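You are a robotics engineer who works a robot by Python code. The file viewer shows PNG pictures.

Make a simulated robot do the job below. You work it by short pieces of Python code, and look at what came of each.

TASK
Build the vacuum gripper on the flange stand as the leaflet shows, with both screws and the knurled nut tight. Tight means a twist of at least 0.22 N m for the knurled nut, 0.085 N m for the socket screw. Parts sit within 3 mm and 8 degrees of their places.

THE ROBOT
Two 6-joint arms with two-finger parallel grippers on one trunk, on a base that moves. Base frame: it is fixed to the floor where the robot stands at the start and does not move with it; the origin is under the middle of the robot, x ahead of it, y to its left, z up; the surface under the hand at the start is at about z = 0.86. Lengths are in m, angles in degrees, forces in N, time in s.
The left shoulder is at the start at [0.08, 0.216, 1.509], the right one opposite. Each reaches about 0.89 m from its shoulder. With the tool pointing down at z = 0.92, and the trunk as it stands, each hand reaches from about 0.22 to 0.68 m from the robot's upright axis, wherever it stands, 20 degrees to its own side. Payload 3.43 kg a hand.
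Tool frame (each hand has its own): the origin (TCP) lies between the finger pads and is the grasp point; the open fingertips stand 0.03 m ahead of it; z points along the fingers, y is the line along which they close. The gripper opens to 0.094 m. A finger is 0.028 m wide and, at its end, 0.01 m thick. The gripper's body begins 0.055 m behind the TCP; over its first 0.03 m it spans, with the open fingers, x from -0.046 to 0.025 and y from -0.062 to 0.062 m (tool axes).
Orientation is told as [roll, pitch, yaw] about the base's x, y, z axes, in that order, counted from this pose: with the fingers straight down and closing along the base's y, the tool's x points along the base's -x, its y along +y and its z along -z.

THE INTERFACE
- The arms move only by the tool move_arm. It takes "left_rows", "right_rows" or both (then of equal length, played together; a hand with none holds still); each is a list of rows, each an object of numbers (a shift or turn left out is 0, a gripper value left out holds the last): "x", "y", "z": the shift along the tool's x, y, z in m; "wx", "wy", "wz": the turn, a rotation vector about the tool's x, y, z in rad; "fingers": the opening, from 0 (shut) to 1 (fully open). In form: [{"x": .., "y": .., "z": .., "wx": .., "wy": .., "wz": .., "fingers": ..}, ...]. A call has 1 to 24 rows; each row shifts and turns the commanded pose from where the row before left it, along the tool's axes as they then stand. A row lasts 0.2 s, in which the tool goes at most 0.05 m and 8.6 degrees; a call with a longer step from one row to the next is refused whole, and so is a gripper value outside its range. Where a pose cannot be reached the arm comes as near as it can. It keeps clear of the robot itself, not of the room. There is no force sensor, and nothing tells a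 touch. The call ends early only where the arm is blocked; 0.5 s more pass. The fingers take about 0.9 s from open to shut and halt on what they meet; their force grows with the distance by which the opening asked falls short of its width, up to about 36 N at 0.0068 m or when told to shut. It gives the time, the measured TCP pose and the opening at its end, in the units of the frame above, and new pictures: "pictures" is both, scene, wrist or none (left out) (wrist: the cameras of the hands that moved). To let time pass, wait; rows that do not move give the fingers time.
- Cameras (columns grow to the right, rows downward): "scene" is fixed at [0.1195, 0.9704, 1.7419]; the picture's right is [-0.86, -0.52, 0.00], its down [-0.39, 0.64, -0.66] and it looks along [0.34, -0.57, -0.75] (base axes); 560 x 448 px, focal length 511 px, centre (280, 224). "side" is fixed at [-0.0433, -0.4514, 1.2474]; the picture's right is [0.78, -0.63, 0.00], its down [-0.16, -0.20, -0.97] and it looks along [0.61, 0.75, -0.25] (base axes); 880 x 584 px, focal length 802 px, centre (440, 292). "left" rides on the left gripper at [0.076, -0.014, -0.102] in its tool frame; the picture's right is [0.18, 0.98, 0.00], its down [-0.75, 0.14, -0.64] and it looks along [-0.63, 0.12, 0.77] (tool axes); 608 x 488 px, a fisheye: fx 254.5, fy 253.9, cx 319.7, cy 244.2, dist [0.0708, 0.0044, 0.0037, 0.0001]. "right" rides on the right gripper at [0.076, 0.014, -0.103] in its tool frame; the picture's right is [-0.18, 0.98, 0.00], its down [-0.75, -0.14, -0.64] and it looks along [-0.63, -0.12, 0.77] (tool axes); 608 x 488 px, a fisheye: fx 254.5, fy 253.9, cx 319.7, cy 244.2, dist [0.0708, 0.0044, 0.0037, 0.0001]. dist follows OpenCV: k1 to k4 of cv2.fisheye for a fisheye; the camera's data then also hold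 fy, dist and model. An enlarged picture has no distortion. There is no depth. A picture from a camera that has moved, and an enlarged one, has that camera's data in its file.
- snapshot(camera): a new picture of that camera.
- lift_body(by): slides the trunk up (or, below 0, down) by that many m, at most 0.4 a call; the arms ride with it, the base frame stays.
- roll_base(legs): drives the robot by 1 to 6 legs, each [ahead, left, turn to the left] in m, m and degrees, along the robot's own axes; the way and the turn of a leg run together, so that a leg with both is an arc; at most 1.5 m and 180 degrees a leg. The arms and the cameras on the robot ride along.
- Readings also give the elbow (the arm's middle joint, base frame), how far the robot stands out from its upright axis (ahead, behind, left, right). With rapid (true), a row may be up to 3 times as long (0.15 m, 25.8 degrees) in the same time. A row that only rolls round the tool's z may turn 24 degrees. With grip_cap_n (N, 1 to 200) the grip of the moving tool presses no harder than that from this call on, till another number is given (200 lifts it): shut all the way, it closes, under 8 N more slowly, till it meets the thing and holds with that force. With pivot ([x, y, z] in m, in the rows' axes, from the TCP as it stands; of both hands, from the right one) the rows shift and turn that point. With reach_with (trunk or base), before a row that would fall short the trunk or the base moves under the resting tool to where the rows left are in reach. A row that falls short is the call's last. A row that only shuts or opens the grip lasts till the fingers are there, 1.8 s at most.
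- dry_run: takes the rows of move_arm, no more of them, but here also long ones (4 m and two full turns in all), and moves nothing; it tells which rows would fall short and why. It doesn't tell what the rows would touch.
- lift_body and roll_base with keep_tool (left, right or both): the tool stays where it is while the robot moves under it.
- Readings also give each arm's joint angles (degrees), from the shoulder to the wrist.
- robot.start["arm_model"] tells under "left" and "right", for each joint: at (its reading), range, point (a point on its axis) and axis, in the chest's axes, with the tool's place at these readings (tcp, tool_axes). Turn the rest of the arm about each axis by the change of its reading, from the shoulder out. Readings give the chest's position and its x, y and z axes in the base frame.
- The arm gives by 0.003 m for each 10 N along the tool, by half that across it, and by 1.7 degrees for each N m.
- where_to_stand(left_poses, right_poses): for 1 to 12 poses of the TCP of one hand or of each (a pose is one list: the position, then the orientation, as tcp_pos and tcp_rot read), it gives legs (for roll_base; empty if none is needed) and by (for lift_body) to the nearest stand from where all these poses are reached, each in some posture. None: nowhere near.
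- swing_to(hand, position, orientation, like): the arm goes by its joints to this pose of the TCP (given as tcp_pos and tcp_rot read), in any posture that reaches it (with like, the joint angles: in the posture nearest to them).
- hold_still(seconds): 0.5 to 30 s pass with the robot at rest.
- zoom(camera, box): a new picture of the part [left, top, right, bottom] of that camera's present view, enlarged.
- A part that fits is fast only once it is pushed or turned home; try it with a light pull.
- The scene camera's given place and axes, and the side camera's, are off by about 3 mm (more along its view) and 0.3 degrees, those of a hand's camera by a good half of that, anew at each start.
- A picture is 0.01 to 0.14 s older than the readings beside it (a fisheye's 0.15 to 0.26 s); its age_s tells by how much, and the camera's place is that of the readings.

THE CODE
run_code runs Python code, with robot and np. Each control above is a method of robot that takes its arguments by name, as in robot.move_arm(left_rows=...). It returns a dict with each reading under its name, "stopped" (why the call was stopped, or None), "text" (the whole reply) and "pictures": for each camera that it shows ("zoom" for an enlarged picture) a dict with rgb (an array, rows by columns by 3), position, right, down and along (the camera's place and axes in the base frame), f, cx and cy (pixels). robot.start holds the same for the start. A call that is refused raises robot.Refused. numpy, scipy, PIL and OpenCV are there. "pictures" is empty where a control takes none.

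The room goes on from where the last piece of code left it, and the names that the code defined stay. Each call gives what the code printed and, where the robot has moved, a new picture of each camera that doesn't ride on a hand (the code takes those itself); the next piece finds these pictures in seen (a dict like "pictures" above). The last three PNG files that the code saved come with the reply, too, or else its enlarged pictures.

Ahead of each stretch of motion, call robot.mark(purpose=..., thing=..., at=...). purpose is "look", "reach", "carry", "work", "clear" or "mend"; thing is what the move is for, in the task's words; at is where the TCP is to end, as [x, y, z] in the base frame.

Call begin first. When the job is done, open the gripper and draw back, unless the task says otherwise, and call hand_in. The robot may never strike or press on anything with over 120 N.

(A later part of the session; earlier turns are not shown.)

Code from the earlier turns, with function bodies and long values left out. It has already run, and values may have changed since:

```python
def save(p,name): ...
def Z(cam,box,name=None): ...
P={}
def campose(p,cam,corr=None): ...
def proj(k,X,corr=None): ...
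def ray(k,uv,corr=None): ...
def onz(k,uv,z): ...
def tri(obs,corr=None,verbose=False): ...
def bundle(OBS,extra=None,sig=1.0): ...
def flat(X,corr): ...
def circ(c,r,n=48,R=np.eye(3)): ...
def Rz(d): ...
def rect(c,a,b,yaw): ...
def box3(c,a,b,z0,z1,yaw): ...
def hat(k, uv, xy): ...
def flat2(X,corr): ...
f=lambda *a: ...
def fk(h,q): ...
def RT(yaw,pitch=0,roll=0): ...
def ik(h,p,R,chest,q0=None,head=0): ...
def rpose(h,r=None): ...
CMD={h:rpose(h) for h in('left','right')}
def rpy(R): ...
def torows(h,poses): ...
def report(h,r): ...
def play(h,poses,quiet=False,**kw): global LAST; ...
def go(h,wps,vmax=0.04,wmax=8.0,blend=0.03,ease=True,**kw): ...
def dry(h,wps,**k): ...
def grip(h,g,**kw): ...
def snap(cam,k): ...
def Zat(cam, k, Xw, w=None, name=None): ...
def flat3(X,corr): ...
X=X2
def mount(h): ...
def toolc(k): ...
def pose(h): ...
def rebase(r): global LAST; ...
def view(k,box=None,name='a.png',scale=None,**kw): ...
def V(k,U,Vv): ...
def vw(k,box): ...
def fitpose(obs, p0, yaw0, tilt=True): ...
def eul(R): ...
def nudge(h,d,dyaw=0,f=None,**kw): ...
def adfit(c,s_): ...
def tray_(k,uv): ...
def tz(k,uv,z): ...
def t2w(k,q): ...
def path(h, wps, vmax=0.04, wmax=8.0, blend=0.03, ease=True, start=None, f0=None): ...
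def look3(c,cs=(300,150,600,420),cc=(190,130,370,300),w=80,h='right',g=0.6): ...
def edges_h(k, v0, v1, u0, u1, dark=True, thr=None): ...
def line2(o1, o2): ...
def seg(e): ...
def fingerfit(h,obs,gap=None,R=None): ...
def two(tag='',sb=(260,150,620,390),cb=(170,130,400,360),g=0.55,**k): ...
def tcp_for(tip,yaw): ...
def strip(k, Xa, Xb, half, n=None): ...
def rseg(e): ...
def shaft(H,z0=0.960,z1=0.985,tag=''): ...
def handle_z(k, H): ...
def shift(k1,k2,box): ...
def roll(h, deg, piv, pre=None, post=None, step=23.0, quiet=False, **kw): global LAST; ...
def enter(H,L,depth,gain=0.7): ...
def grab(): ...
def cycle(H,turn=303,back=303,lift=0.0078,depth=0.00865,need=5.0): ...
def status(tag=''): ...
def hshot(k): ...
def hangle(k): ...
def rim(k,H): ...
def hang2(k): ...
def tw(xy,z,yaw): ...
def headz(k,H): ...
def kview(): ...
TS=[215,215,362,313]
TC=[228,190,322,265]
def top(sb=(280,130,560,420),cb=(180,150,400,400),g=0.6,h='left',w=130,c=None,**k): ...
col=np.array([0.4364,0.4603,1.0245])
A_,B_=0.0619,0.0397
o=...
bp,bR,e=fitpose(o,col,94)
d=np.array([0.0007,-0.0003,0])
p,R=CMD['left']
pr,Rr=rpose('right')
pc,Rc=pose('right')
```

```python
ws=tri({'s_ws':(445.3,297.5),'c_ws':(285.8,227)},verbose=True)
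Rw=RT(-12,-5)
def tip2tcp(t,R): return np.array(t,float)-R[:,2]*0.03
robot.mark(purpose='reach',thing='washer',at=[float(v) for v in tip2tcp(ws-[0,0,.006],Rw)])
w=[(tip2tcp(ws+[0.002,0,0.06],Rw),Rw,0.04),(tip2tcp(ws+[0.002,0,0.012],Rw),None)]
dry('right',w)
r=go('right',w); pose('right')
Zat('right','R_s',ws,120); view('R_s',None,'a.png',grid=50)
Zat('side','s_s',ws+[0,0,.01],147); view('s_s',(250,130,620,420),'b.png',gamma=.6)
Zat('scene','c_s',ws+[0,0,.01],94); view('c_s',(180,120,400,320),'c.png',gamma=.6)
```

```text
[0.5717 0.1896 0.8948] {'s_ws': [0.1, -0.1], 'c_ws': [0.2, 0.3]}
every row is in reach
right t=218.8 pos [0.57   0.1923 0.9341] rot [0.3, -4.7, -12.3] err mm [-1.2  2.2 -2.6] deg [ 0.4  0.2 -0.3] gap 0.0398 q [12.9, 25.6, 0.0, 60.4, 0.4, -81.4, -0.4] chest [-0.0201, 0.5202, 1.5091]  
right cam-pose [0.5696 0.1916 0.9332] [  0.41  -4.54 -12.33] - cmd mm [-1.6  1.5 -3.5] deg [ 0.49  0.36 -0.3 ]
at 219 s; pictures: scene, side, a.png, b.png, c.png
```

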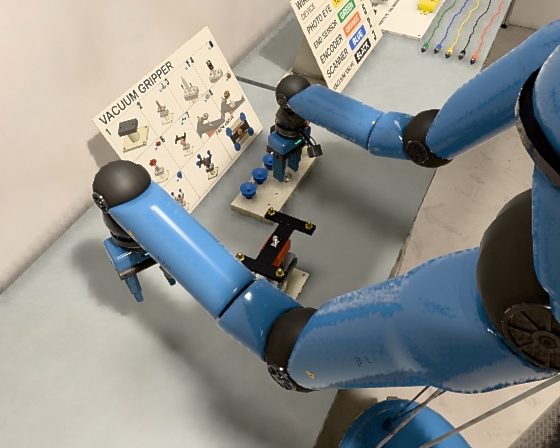

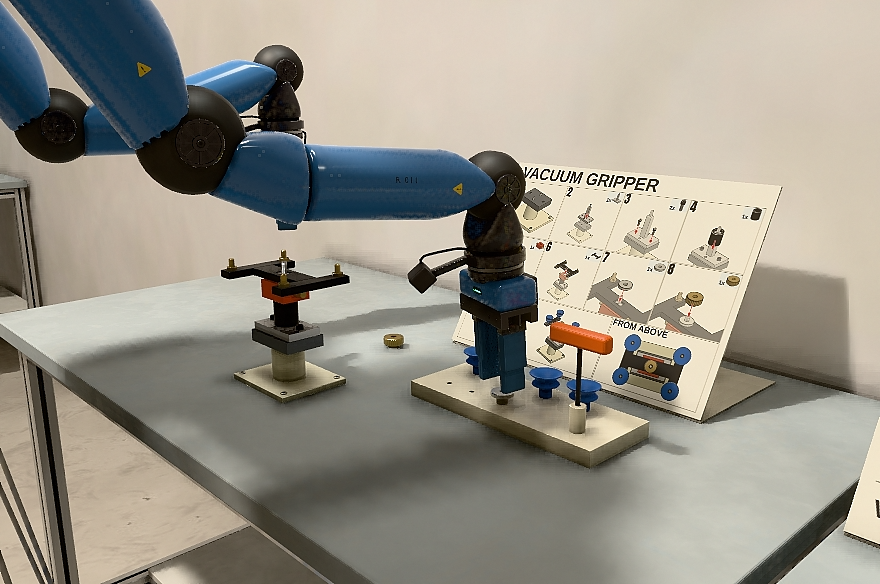

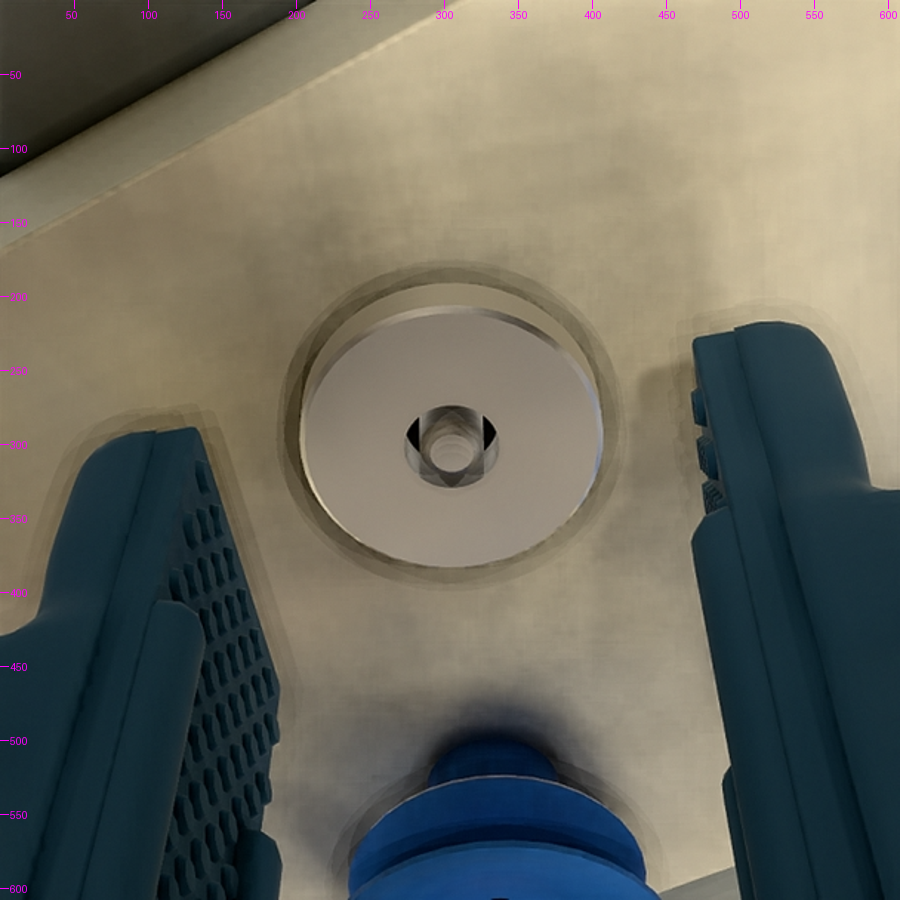

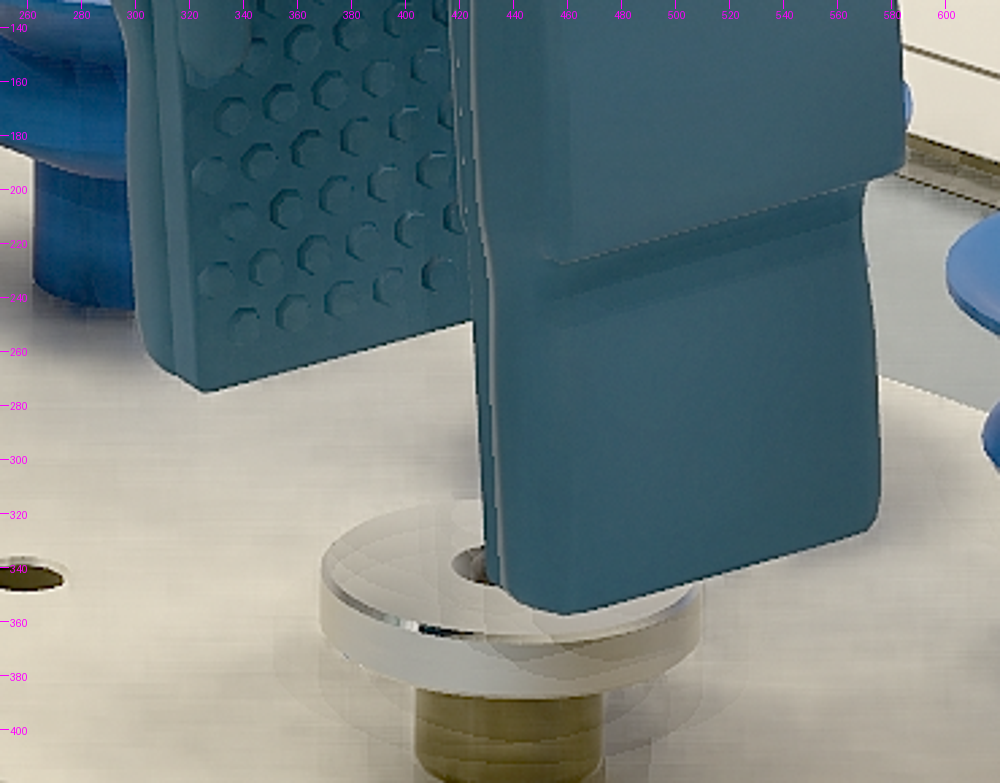

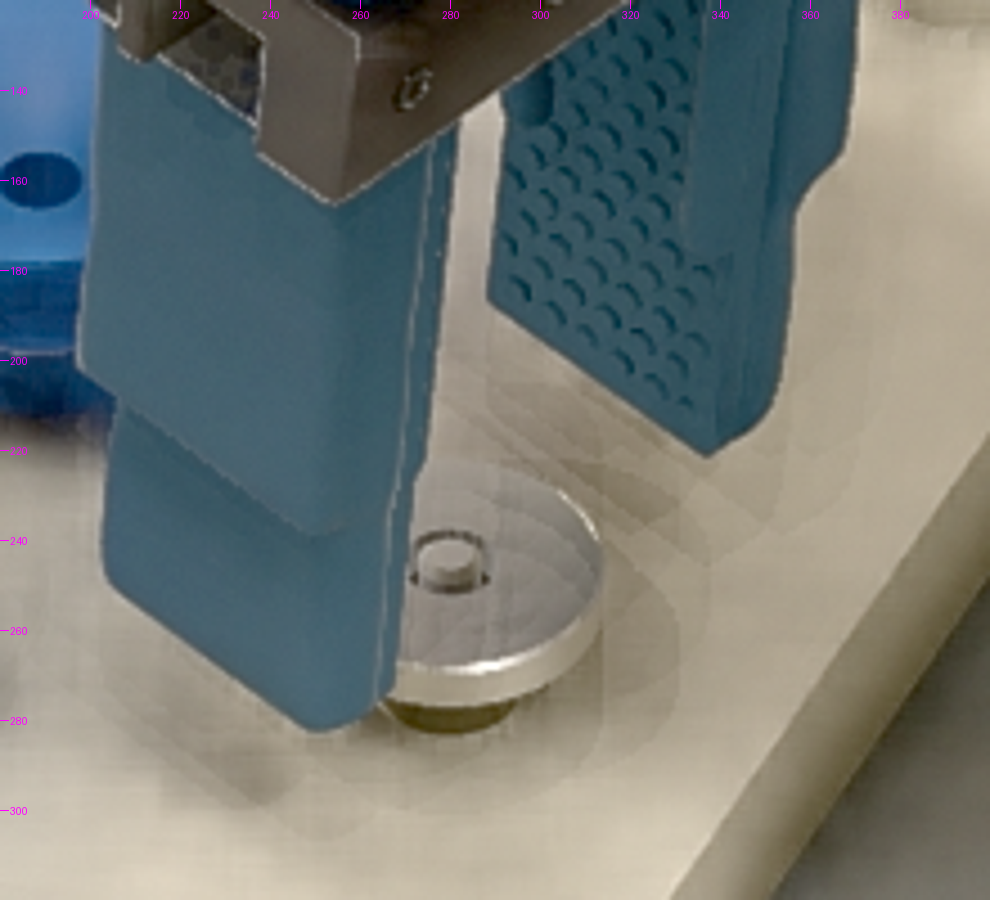

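```python
p,R=fingerfit('right',[('s_s',1,1,V('s_s',205,393)),('s_s',1,-1,V('s_s',485,583)),('c_s',1,-1,V('c_s',708,457)),('c_s',-1,-1,V('c_s',487,300))])
ft=p+R[:,2]*0.03; print(ft,(ws-ft)*1000)
d=ws-[0,0,0.0062]-ft; assert np.linalg.norm(d[:2])<0.005
pc,Rc=CMD['right']
r=go('right',[(pc+[d[0],d[1],d[2]/2],None),(pc+d,None)],vmax=0.005,blend=0.002)
Zat('side','s_s',ws+[0,0,.01],147); view('s_s',(250,200,620,450),'b.png',gamma=.6)
Zat('scene','c_s',ws+[0,0,.01],94); view('c_s',(180,140,400,340),'c.png',gamma=.6)
```

```text
tcp [0.5696 0.1911 0.934 ] [  0.41  -4.54 -12.33] [-1.3 -0.3  1.9 -0.3  0.5  1.   0.2  0.6]
[0.5719 0.1908 0.9041] [-0.2223 -1.2504 -9.2876]
right t=220.0 pos [0.5688 0.192  0.9186] rot [0.3, -4.7, -12.3] err mm [-2.1  3.1 -2.6] deg [ 0.4  0.2 -0.3] gap 0.0398 q [13.0, 26.1, 0.0, 56.8, 0.4, -78.1, -0.5] chest [-0.0201, 0.5202, 1.5091]
at 220 s; pictures: scene, side, b.png, c.png
```

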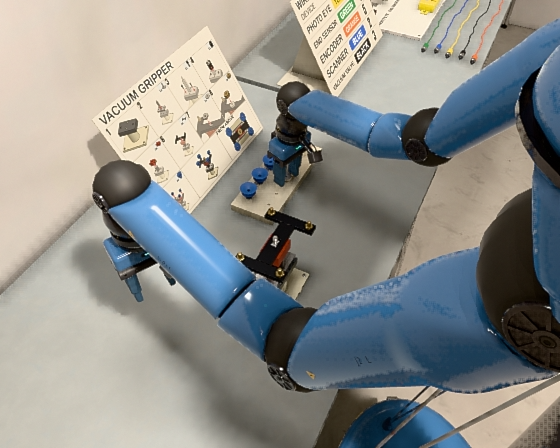

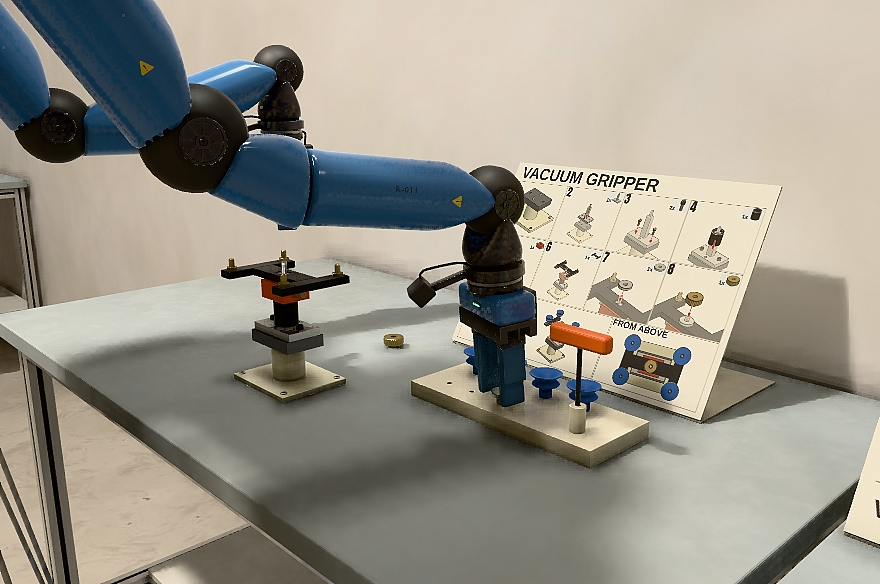

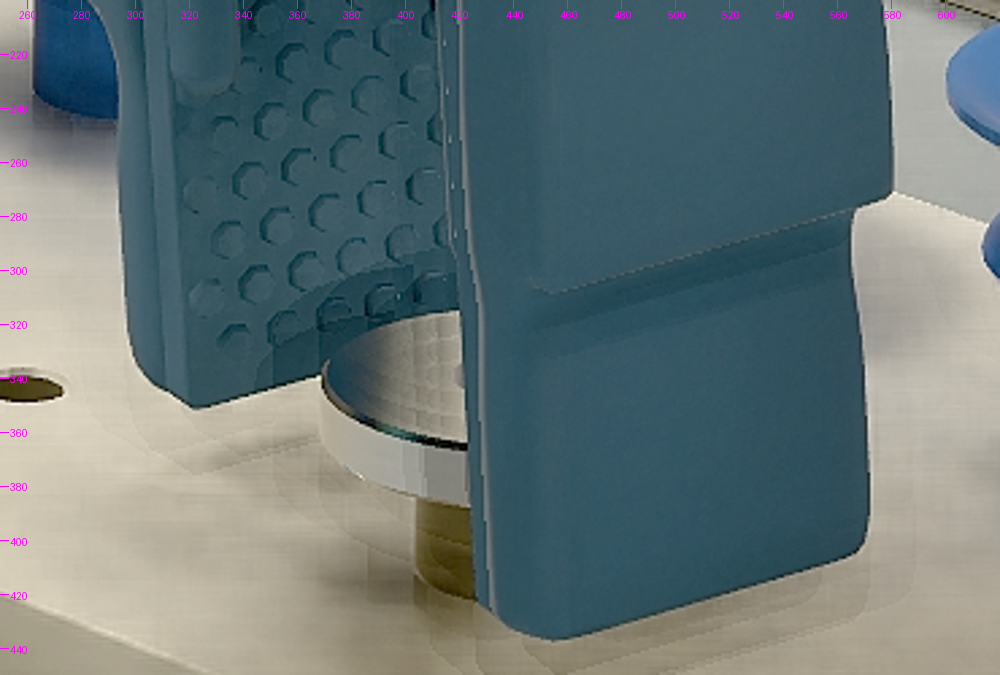

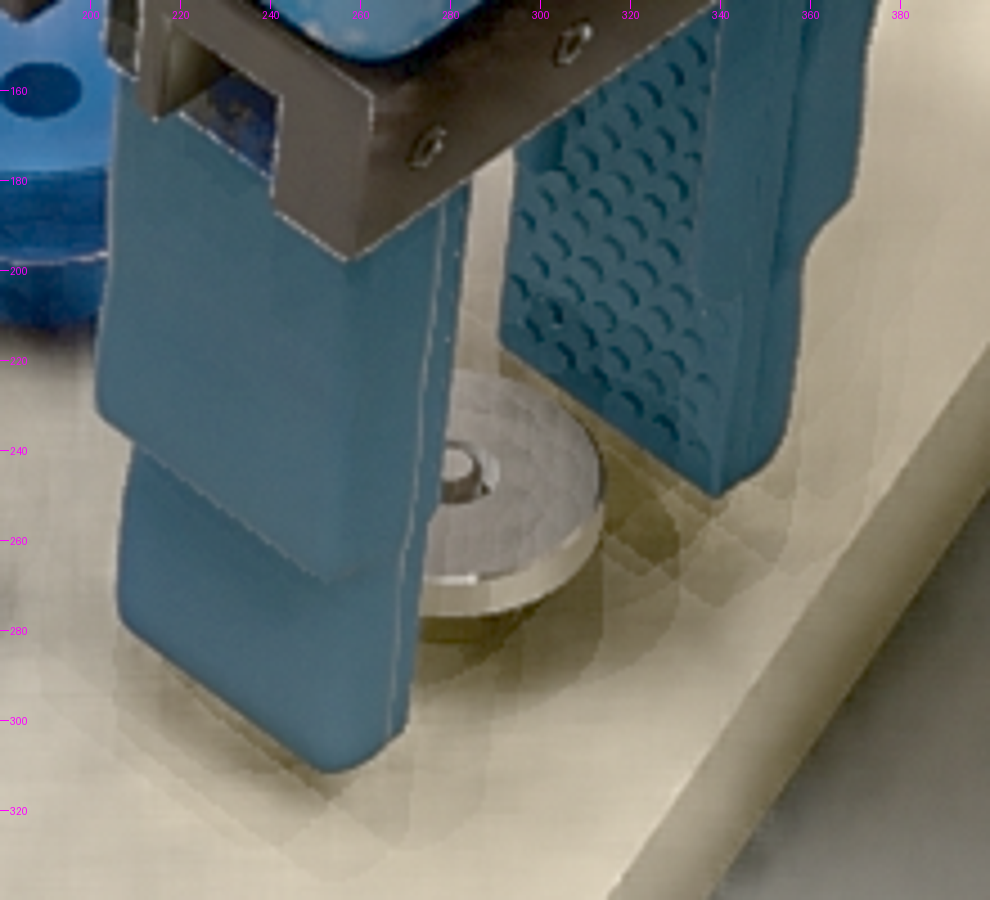

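```python
r=grip('right',0.0)
robot.mark(purpose='carry',thing='washer',at=[0.434,0.459,1.042])
pc,Rc=CMD['right']; Rp=RT(20,-5); bias=np.array([0.0015,-0.002,0.0025])
w=[(pc+[0,0,0.025],None),(tip2tcp([0.50,0.31,1.04],Rp)+bias,RT(5,-5)),(tip2tcp([col[0],col[1],1.038],Rp)+bias,Rp),(tip2tcp([col[0],col[1],1.029],Rp)+bias,None)]
dry('right',w,blend=0.02)
r=go('right',w[:1],vmax=0.012,quiet=True); r=go('right',w[1:],blend=0.03); pose('right')
top(sb=(260,130,560,400),cb=(180,170,400,390),w=110,g=.7,h='right')
```

```text
right t=220.8 pos [0.5691 0.1919 0.9182] rot [0.3, -4.7, -12.3] err mm [-1.8  3.  -3. ] deg [ 0.4  0.2 -0.3] gap 0.0262 q [13.0, 26.2, 0.0, 56.6, 0.4, -78.0, -0.5] chest [-0.0201, 0.5202, 1.5091]  
every row is in reach
right t=224.4 pos [0.435  0.4584 1.061 ] rot [0.6, -4.8, 19.7] err mm [-0.4  1.  -0.4] deg [ 0.5  0.4 -0.2] gap 0.0261 q [-21.9, 8.1, 0.0, 108.9, 0.5, -112.1, 2.6] chest [-0.02, 0.52, 1.5091]  
right cam-pose [0.4359 0.4584 1.0615] [ 0.67 -4.73 19.67] - cmd mm [0.4 1.  0.1] deg [ 0.53  0.48 -0.27]
at 224 s; pictures: scene, side, a.png, b.png, c.png
```

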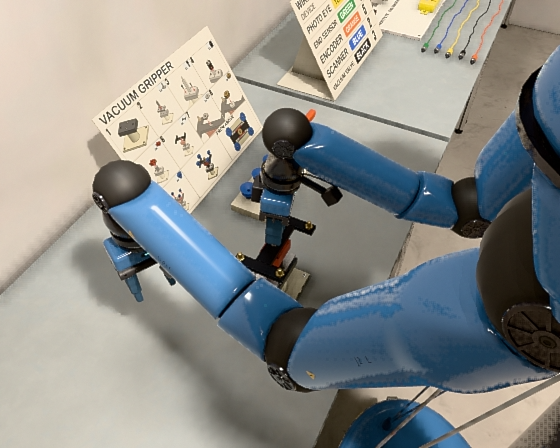

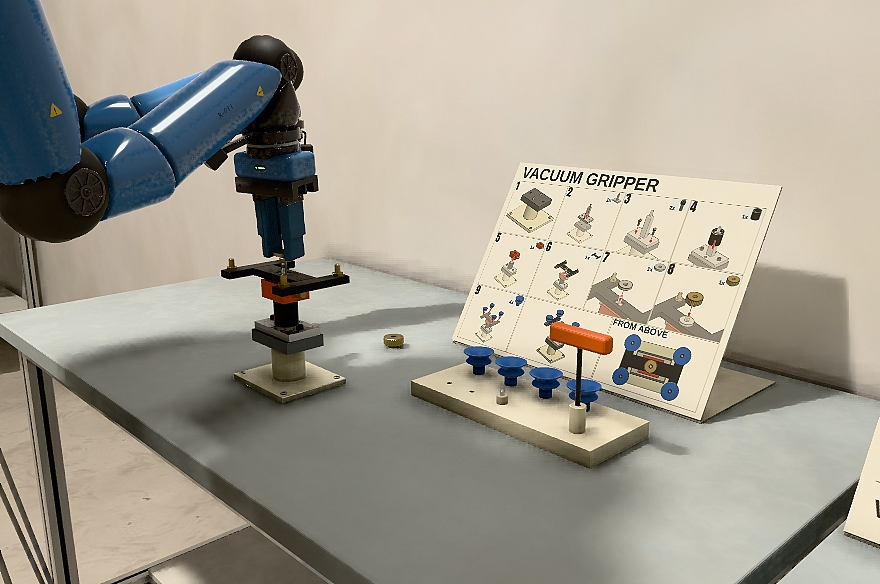

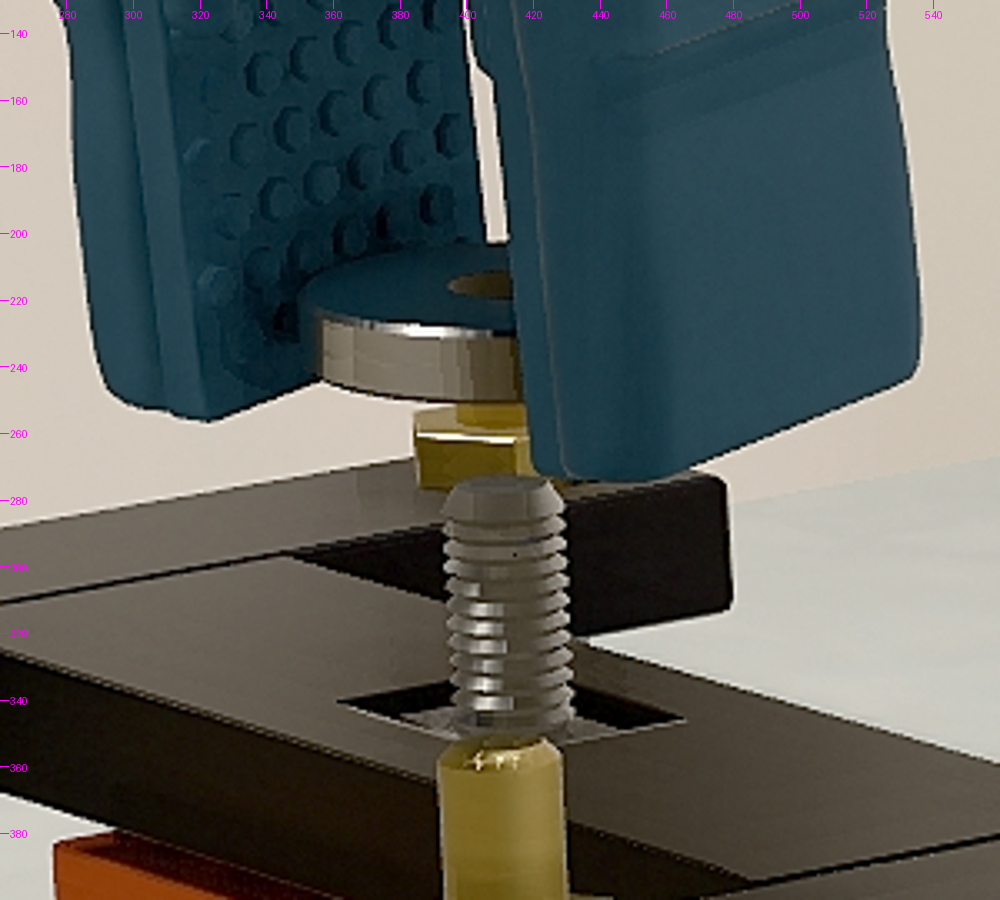

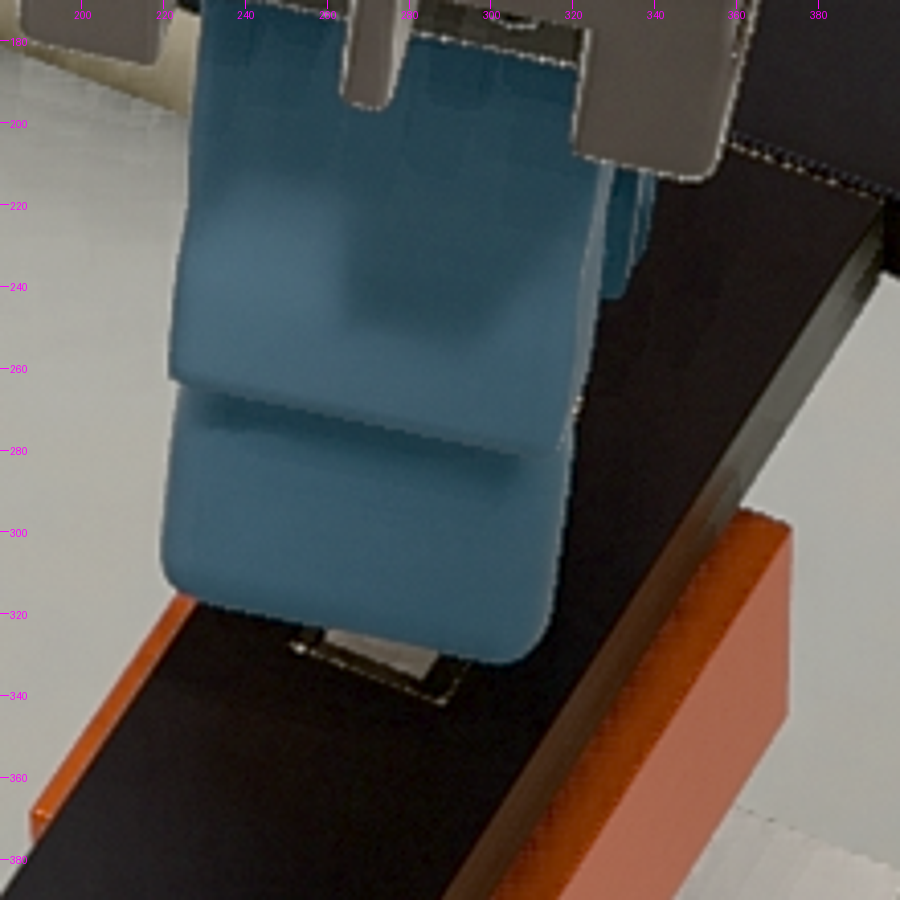

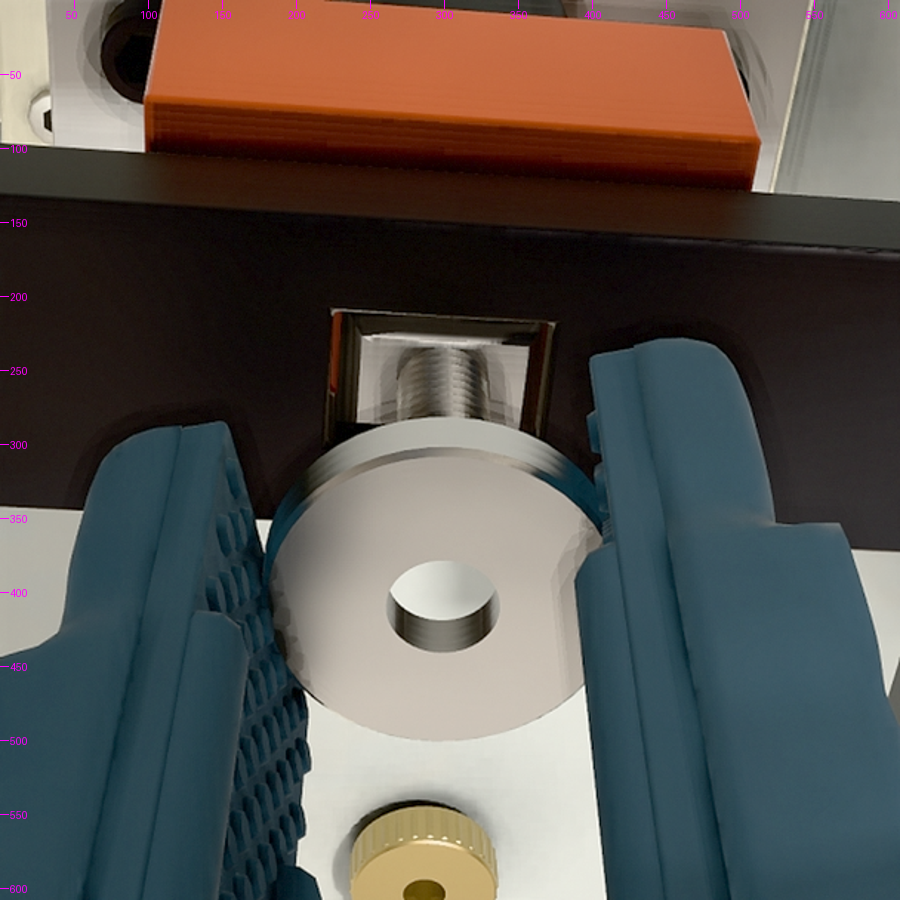

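```python
wt=tri({'s_t':(415.8,215.5),'R_t':(299,409.5)},verbose=True)
sbase=tri({'s_t':(413.3,347.5),'R_t':(299.3,261)},verbose=True)
h1=tri({'s_t':V('s_t',337,703),'R_t':(376,218)},verbose=True)
print((wt-sbase)*1000,(sbase-col)*1000,(h1-col)*1000, Rz(94.4)@np.array([9.8,6.8,0]))
print(hat('s_t',(415.8,215.5),col))
```

```text
[0.4391 0.4596 1.038 ] {'s_t': [3.6, -2.7], 'R_t': [1.0, -2.2]}
[0.437  0.4601 1.0088] {'s_t': [3.4, -2.0], 'R_t': [1.0, -2.0]}
[0.429  0.4685 1.0099] {'s_t': [3.7, -1.9], 'R_t': [1.1, -2.1]}
[ 2.0505 -0.5502 29.2468] [  0.6478  -0.195  -15.7003] [ -7.3521   8.2406 -14.5729] [-7.5318  9.2494  0.    ]
(np.float64(1.0376127883824844), np.float64(0.001933868989246237))
at 224 s; pictures: none, as the robot has not moved
```

```python
print(TS,TC)
top(sb=(280,130,560,420),cb=(180,150,400,400),h='right')
```

```text
[215, 215, 362, 313] [228, 190, 322, 265]
at 224 s; pictures: a.png, b.png, c.png
```

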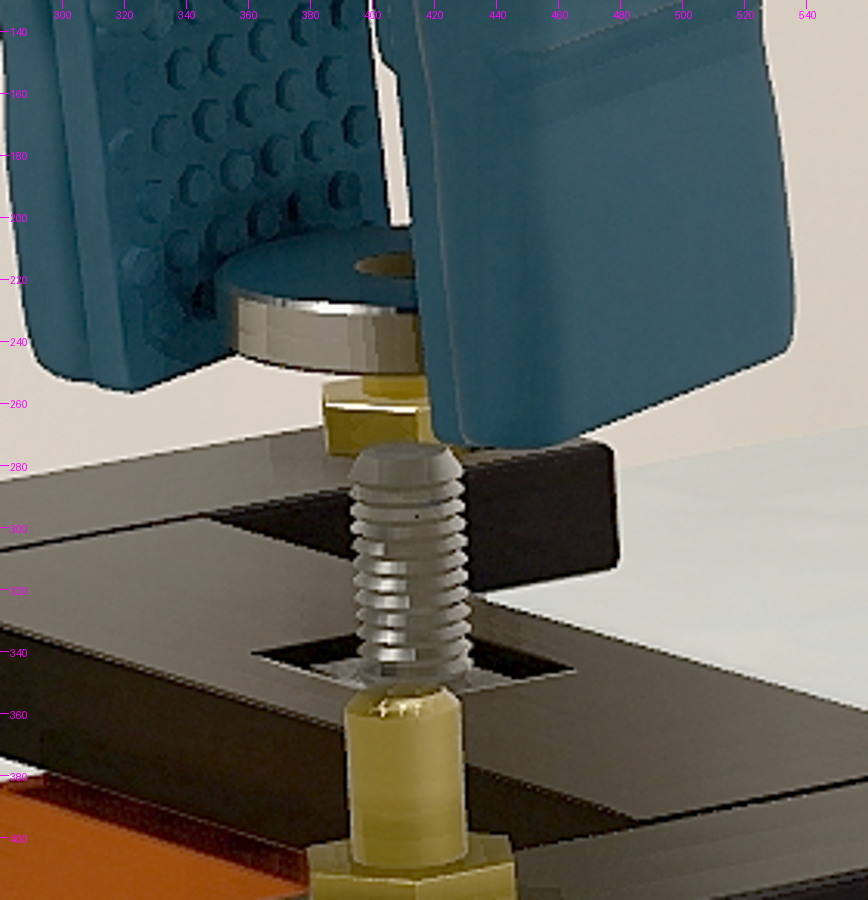

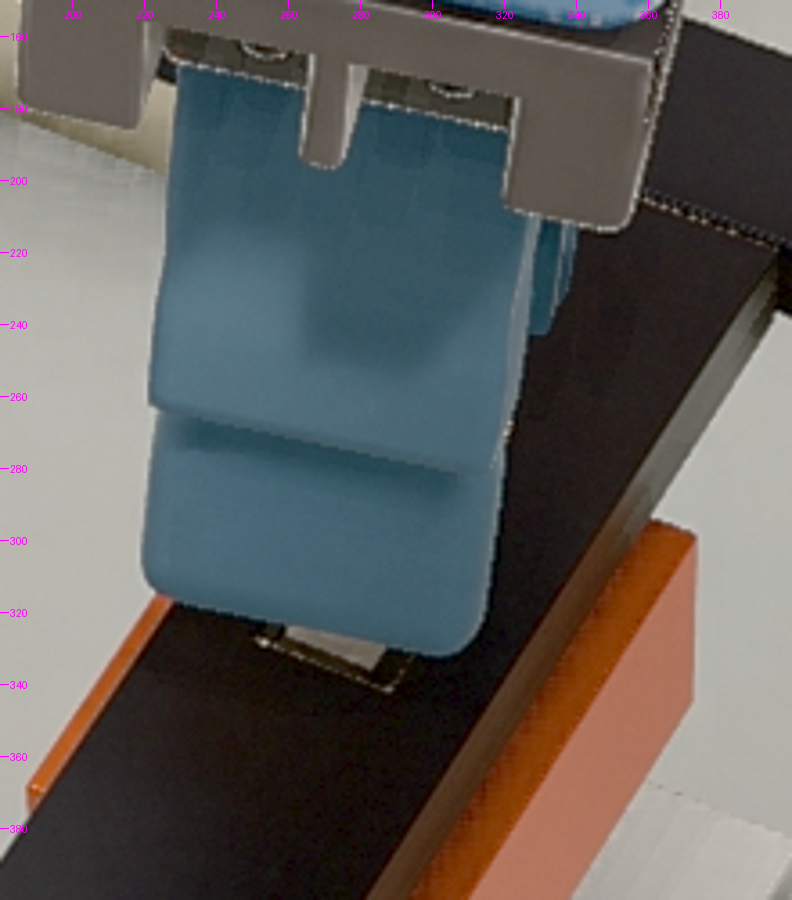

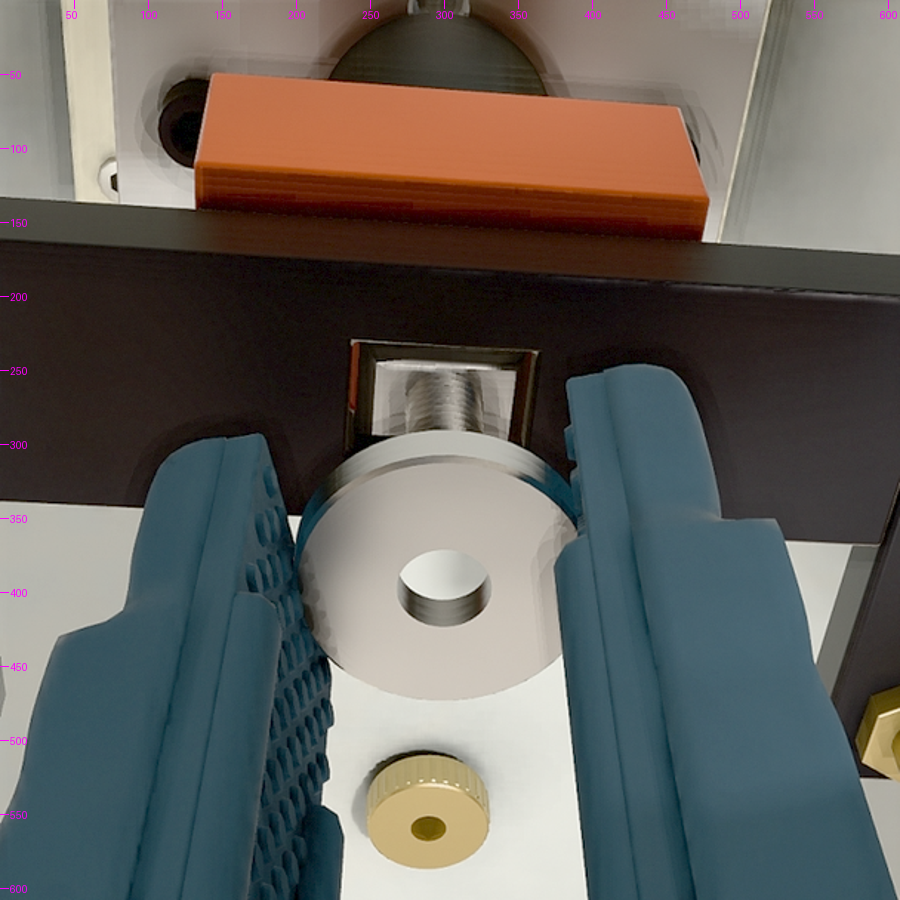

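```python
robot.mark(purpose='carry',thing='washer',at=[0.4334,0.458,1.042])
nudge('right',[-0.002,0.0005,-0.0056],vmax=0.01)
top(sb=(330,200,500,370),cb=(180,150,400,400),h='right',w=90)
```

```text
right t=225.0 pos [0.4337 0.4588 1.0558] rot [0.7, -4.9, 19.7] err mm [0.3 0.9 0. ] deg [ 0.6  0.3 -0.2] gap 0.0261 q [-22.0, 7.5, 0.0, 108.6, 0.5, -111.2, 2.8] chest [-0.0203, 0.5203, 1.5091]
at 225 s; pictures: scene, side, a.png, b.png, c.png
```

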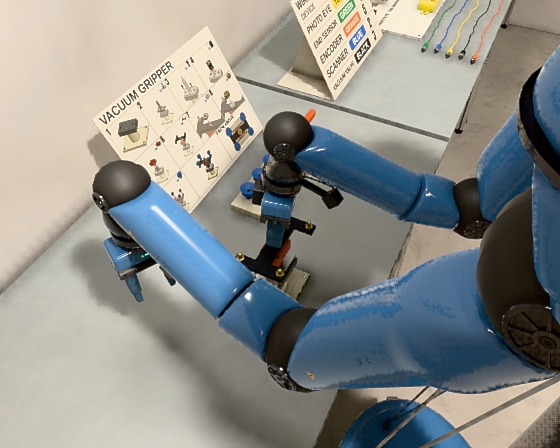

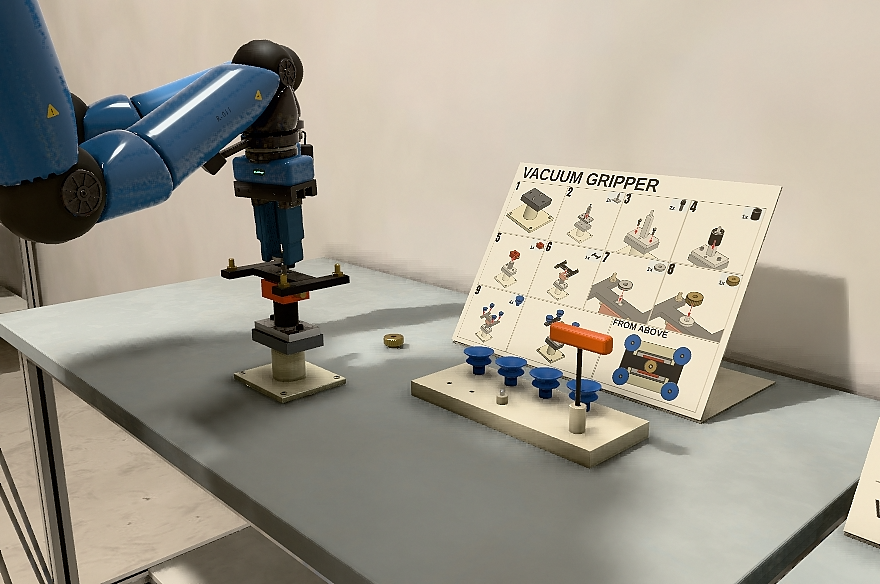

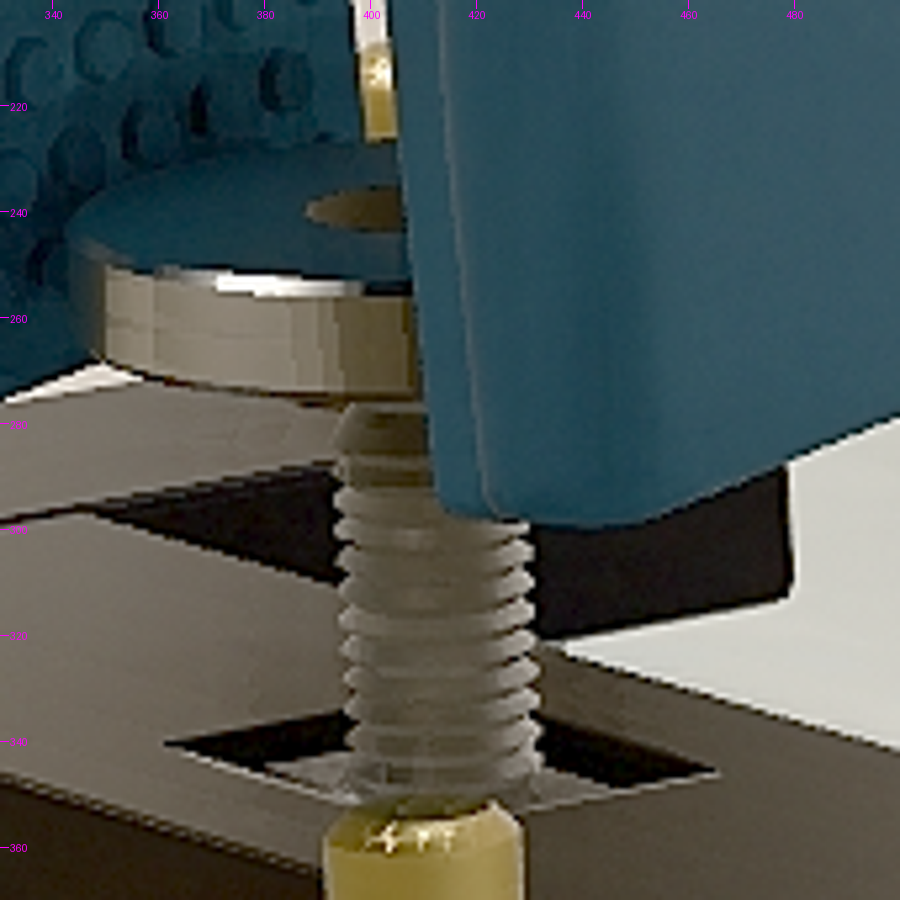

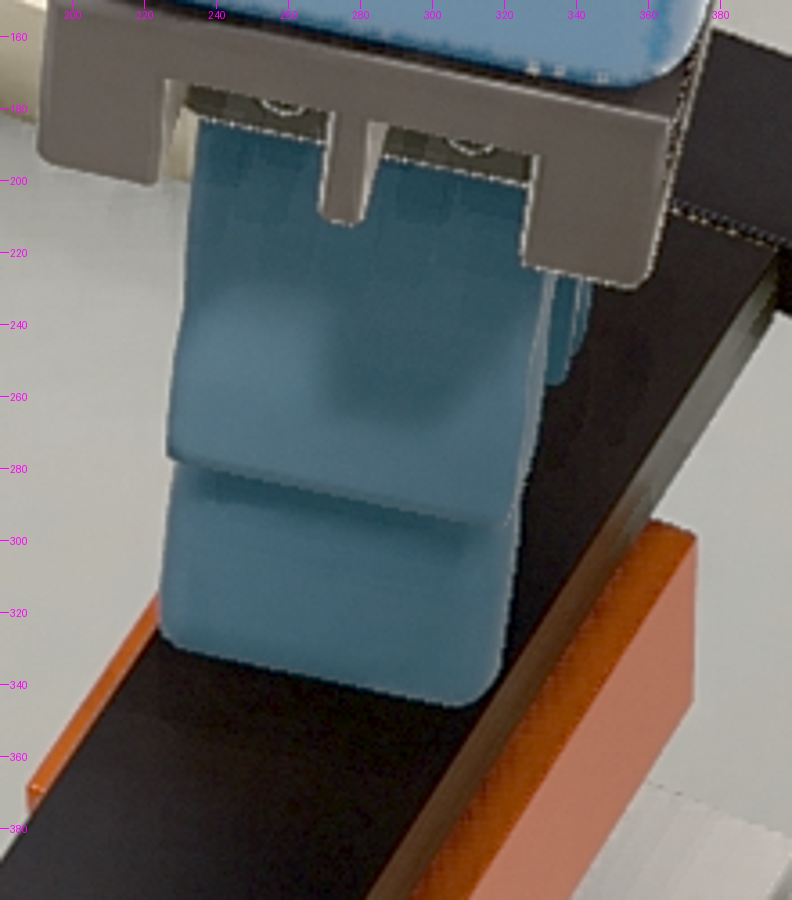

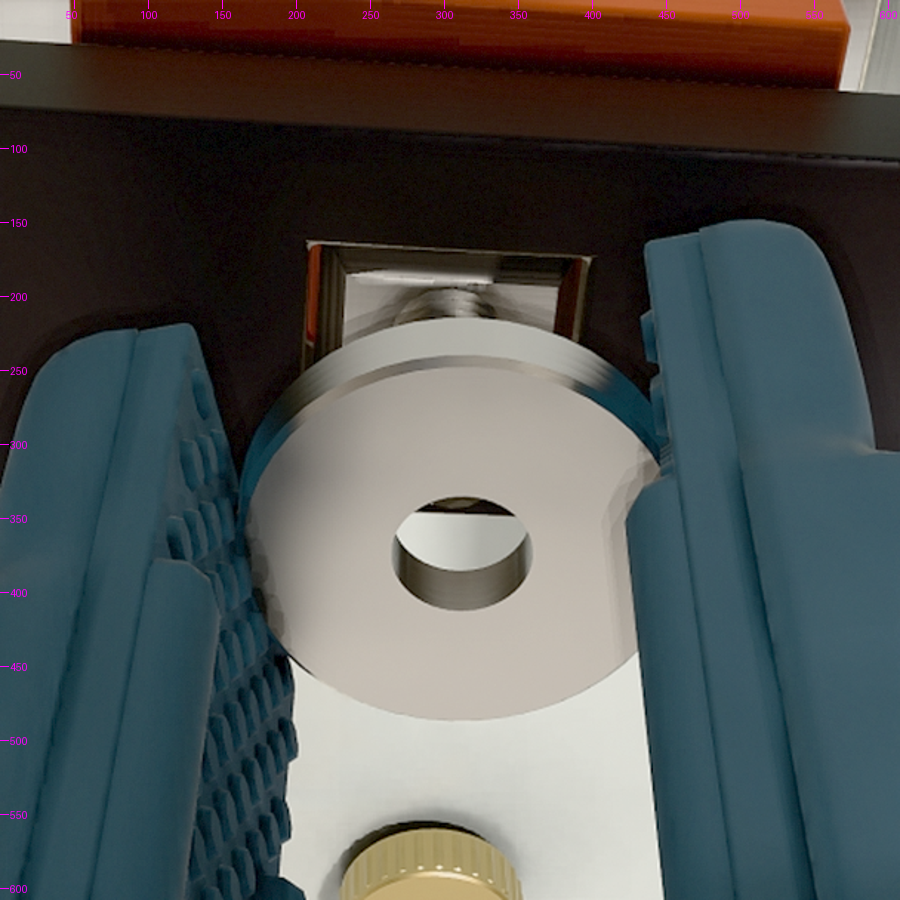

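```python
w=tri({'s_t':(408.7,239.5),'R_t':V('R_t',461.5,553)},verbose=True); print((w-col)*1000)
for uv in [(306,242),(594,257)]:
    q=onz('R_t',V('R_t',*uv),1.0095); print(Rz(-4.4)@(q-col)*1000)
print(Rz(-4.4)@(onz('R_t',V('R_t',461.5,553),w[2])-col)*1000)
print(Rz(-4.4)@(onz('R_t',V('R_t',457,511),1.0245)-col)*1000)
view('R_t',(250,310,380,420),'a.png',gamma=0.5)
```

```text
[0.4372 0.4605 1.0326] {'s_t': [2.1, -1.6], 'R_t': [0.4, -1.0]}
[0.8135 0.2124 8.1018]
[ -6.765  -10.2126 -15.    ]
[ -6.8789   9.0724 -15.    ]
[0.9452 0.1183 8.1018]
[3.5954 0.274  0.    ]
at 225 s; pictures: a.png
```

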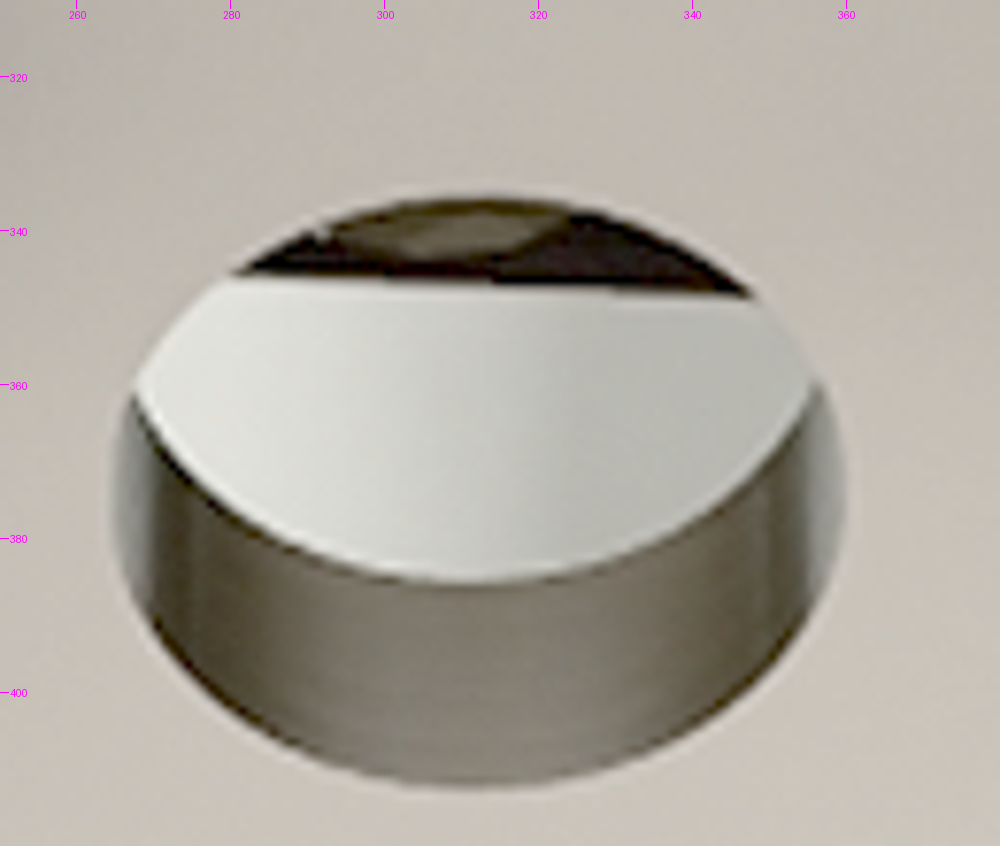

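```python
nudge('right',[-0.0002,-0.0002,-0.0143],vmax=0.005)
top(sb=(300,240,520,420),cb=(180,150,400,400),h='right',w=90)
```

```text
right t=226.1 pos [0.4337 0.4594 1.0411] rot [0.6, -4.9, 19.7] err mm [ 0.5  1.7 -0.4] deg [ 0.5  0.3 -0.2] gap 0.0261 q [-22.1, 6.6, 0.0, 107.0, 0.4, -108.7, 2.9] chest [-0.0198, 0.5202, 1.5092]
at 226 s; pictures: scene, side, a.png, b.png, c.png
```

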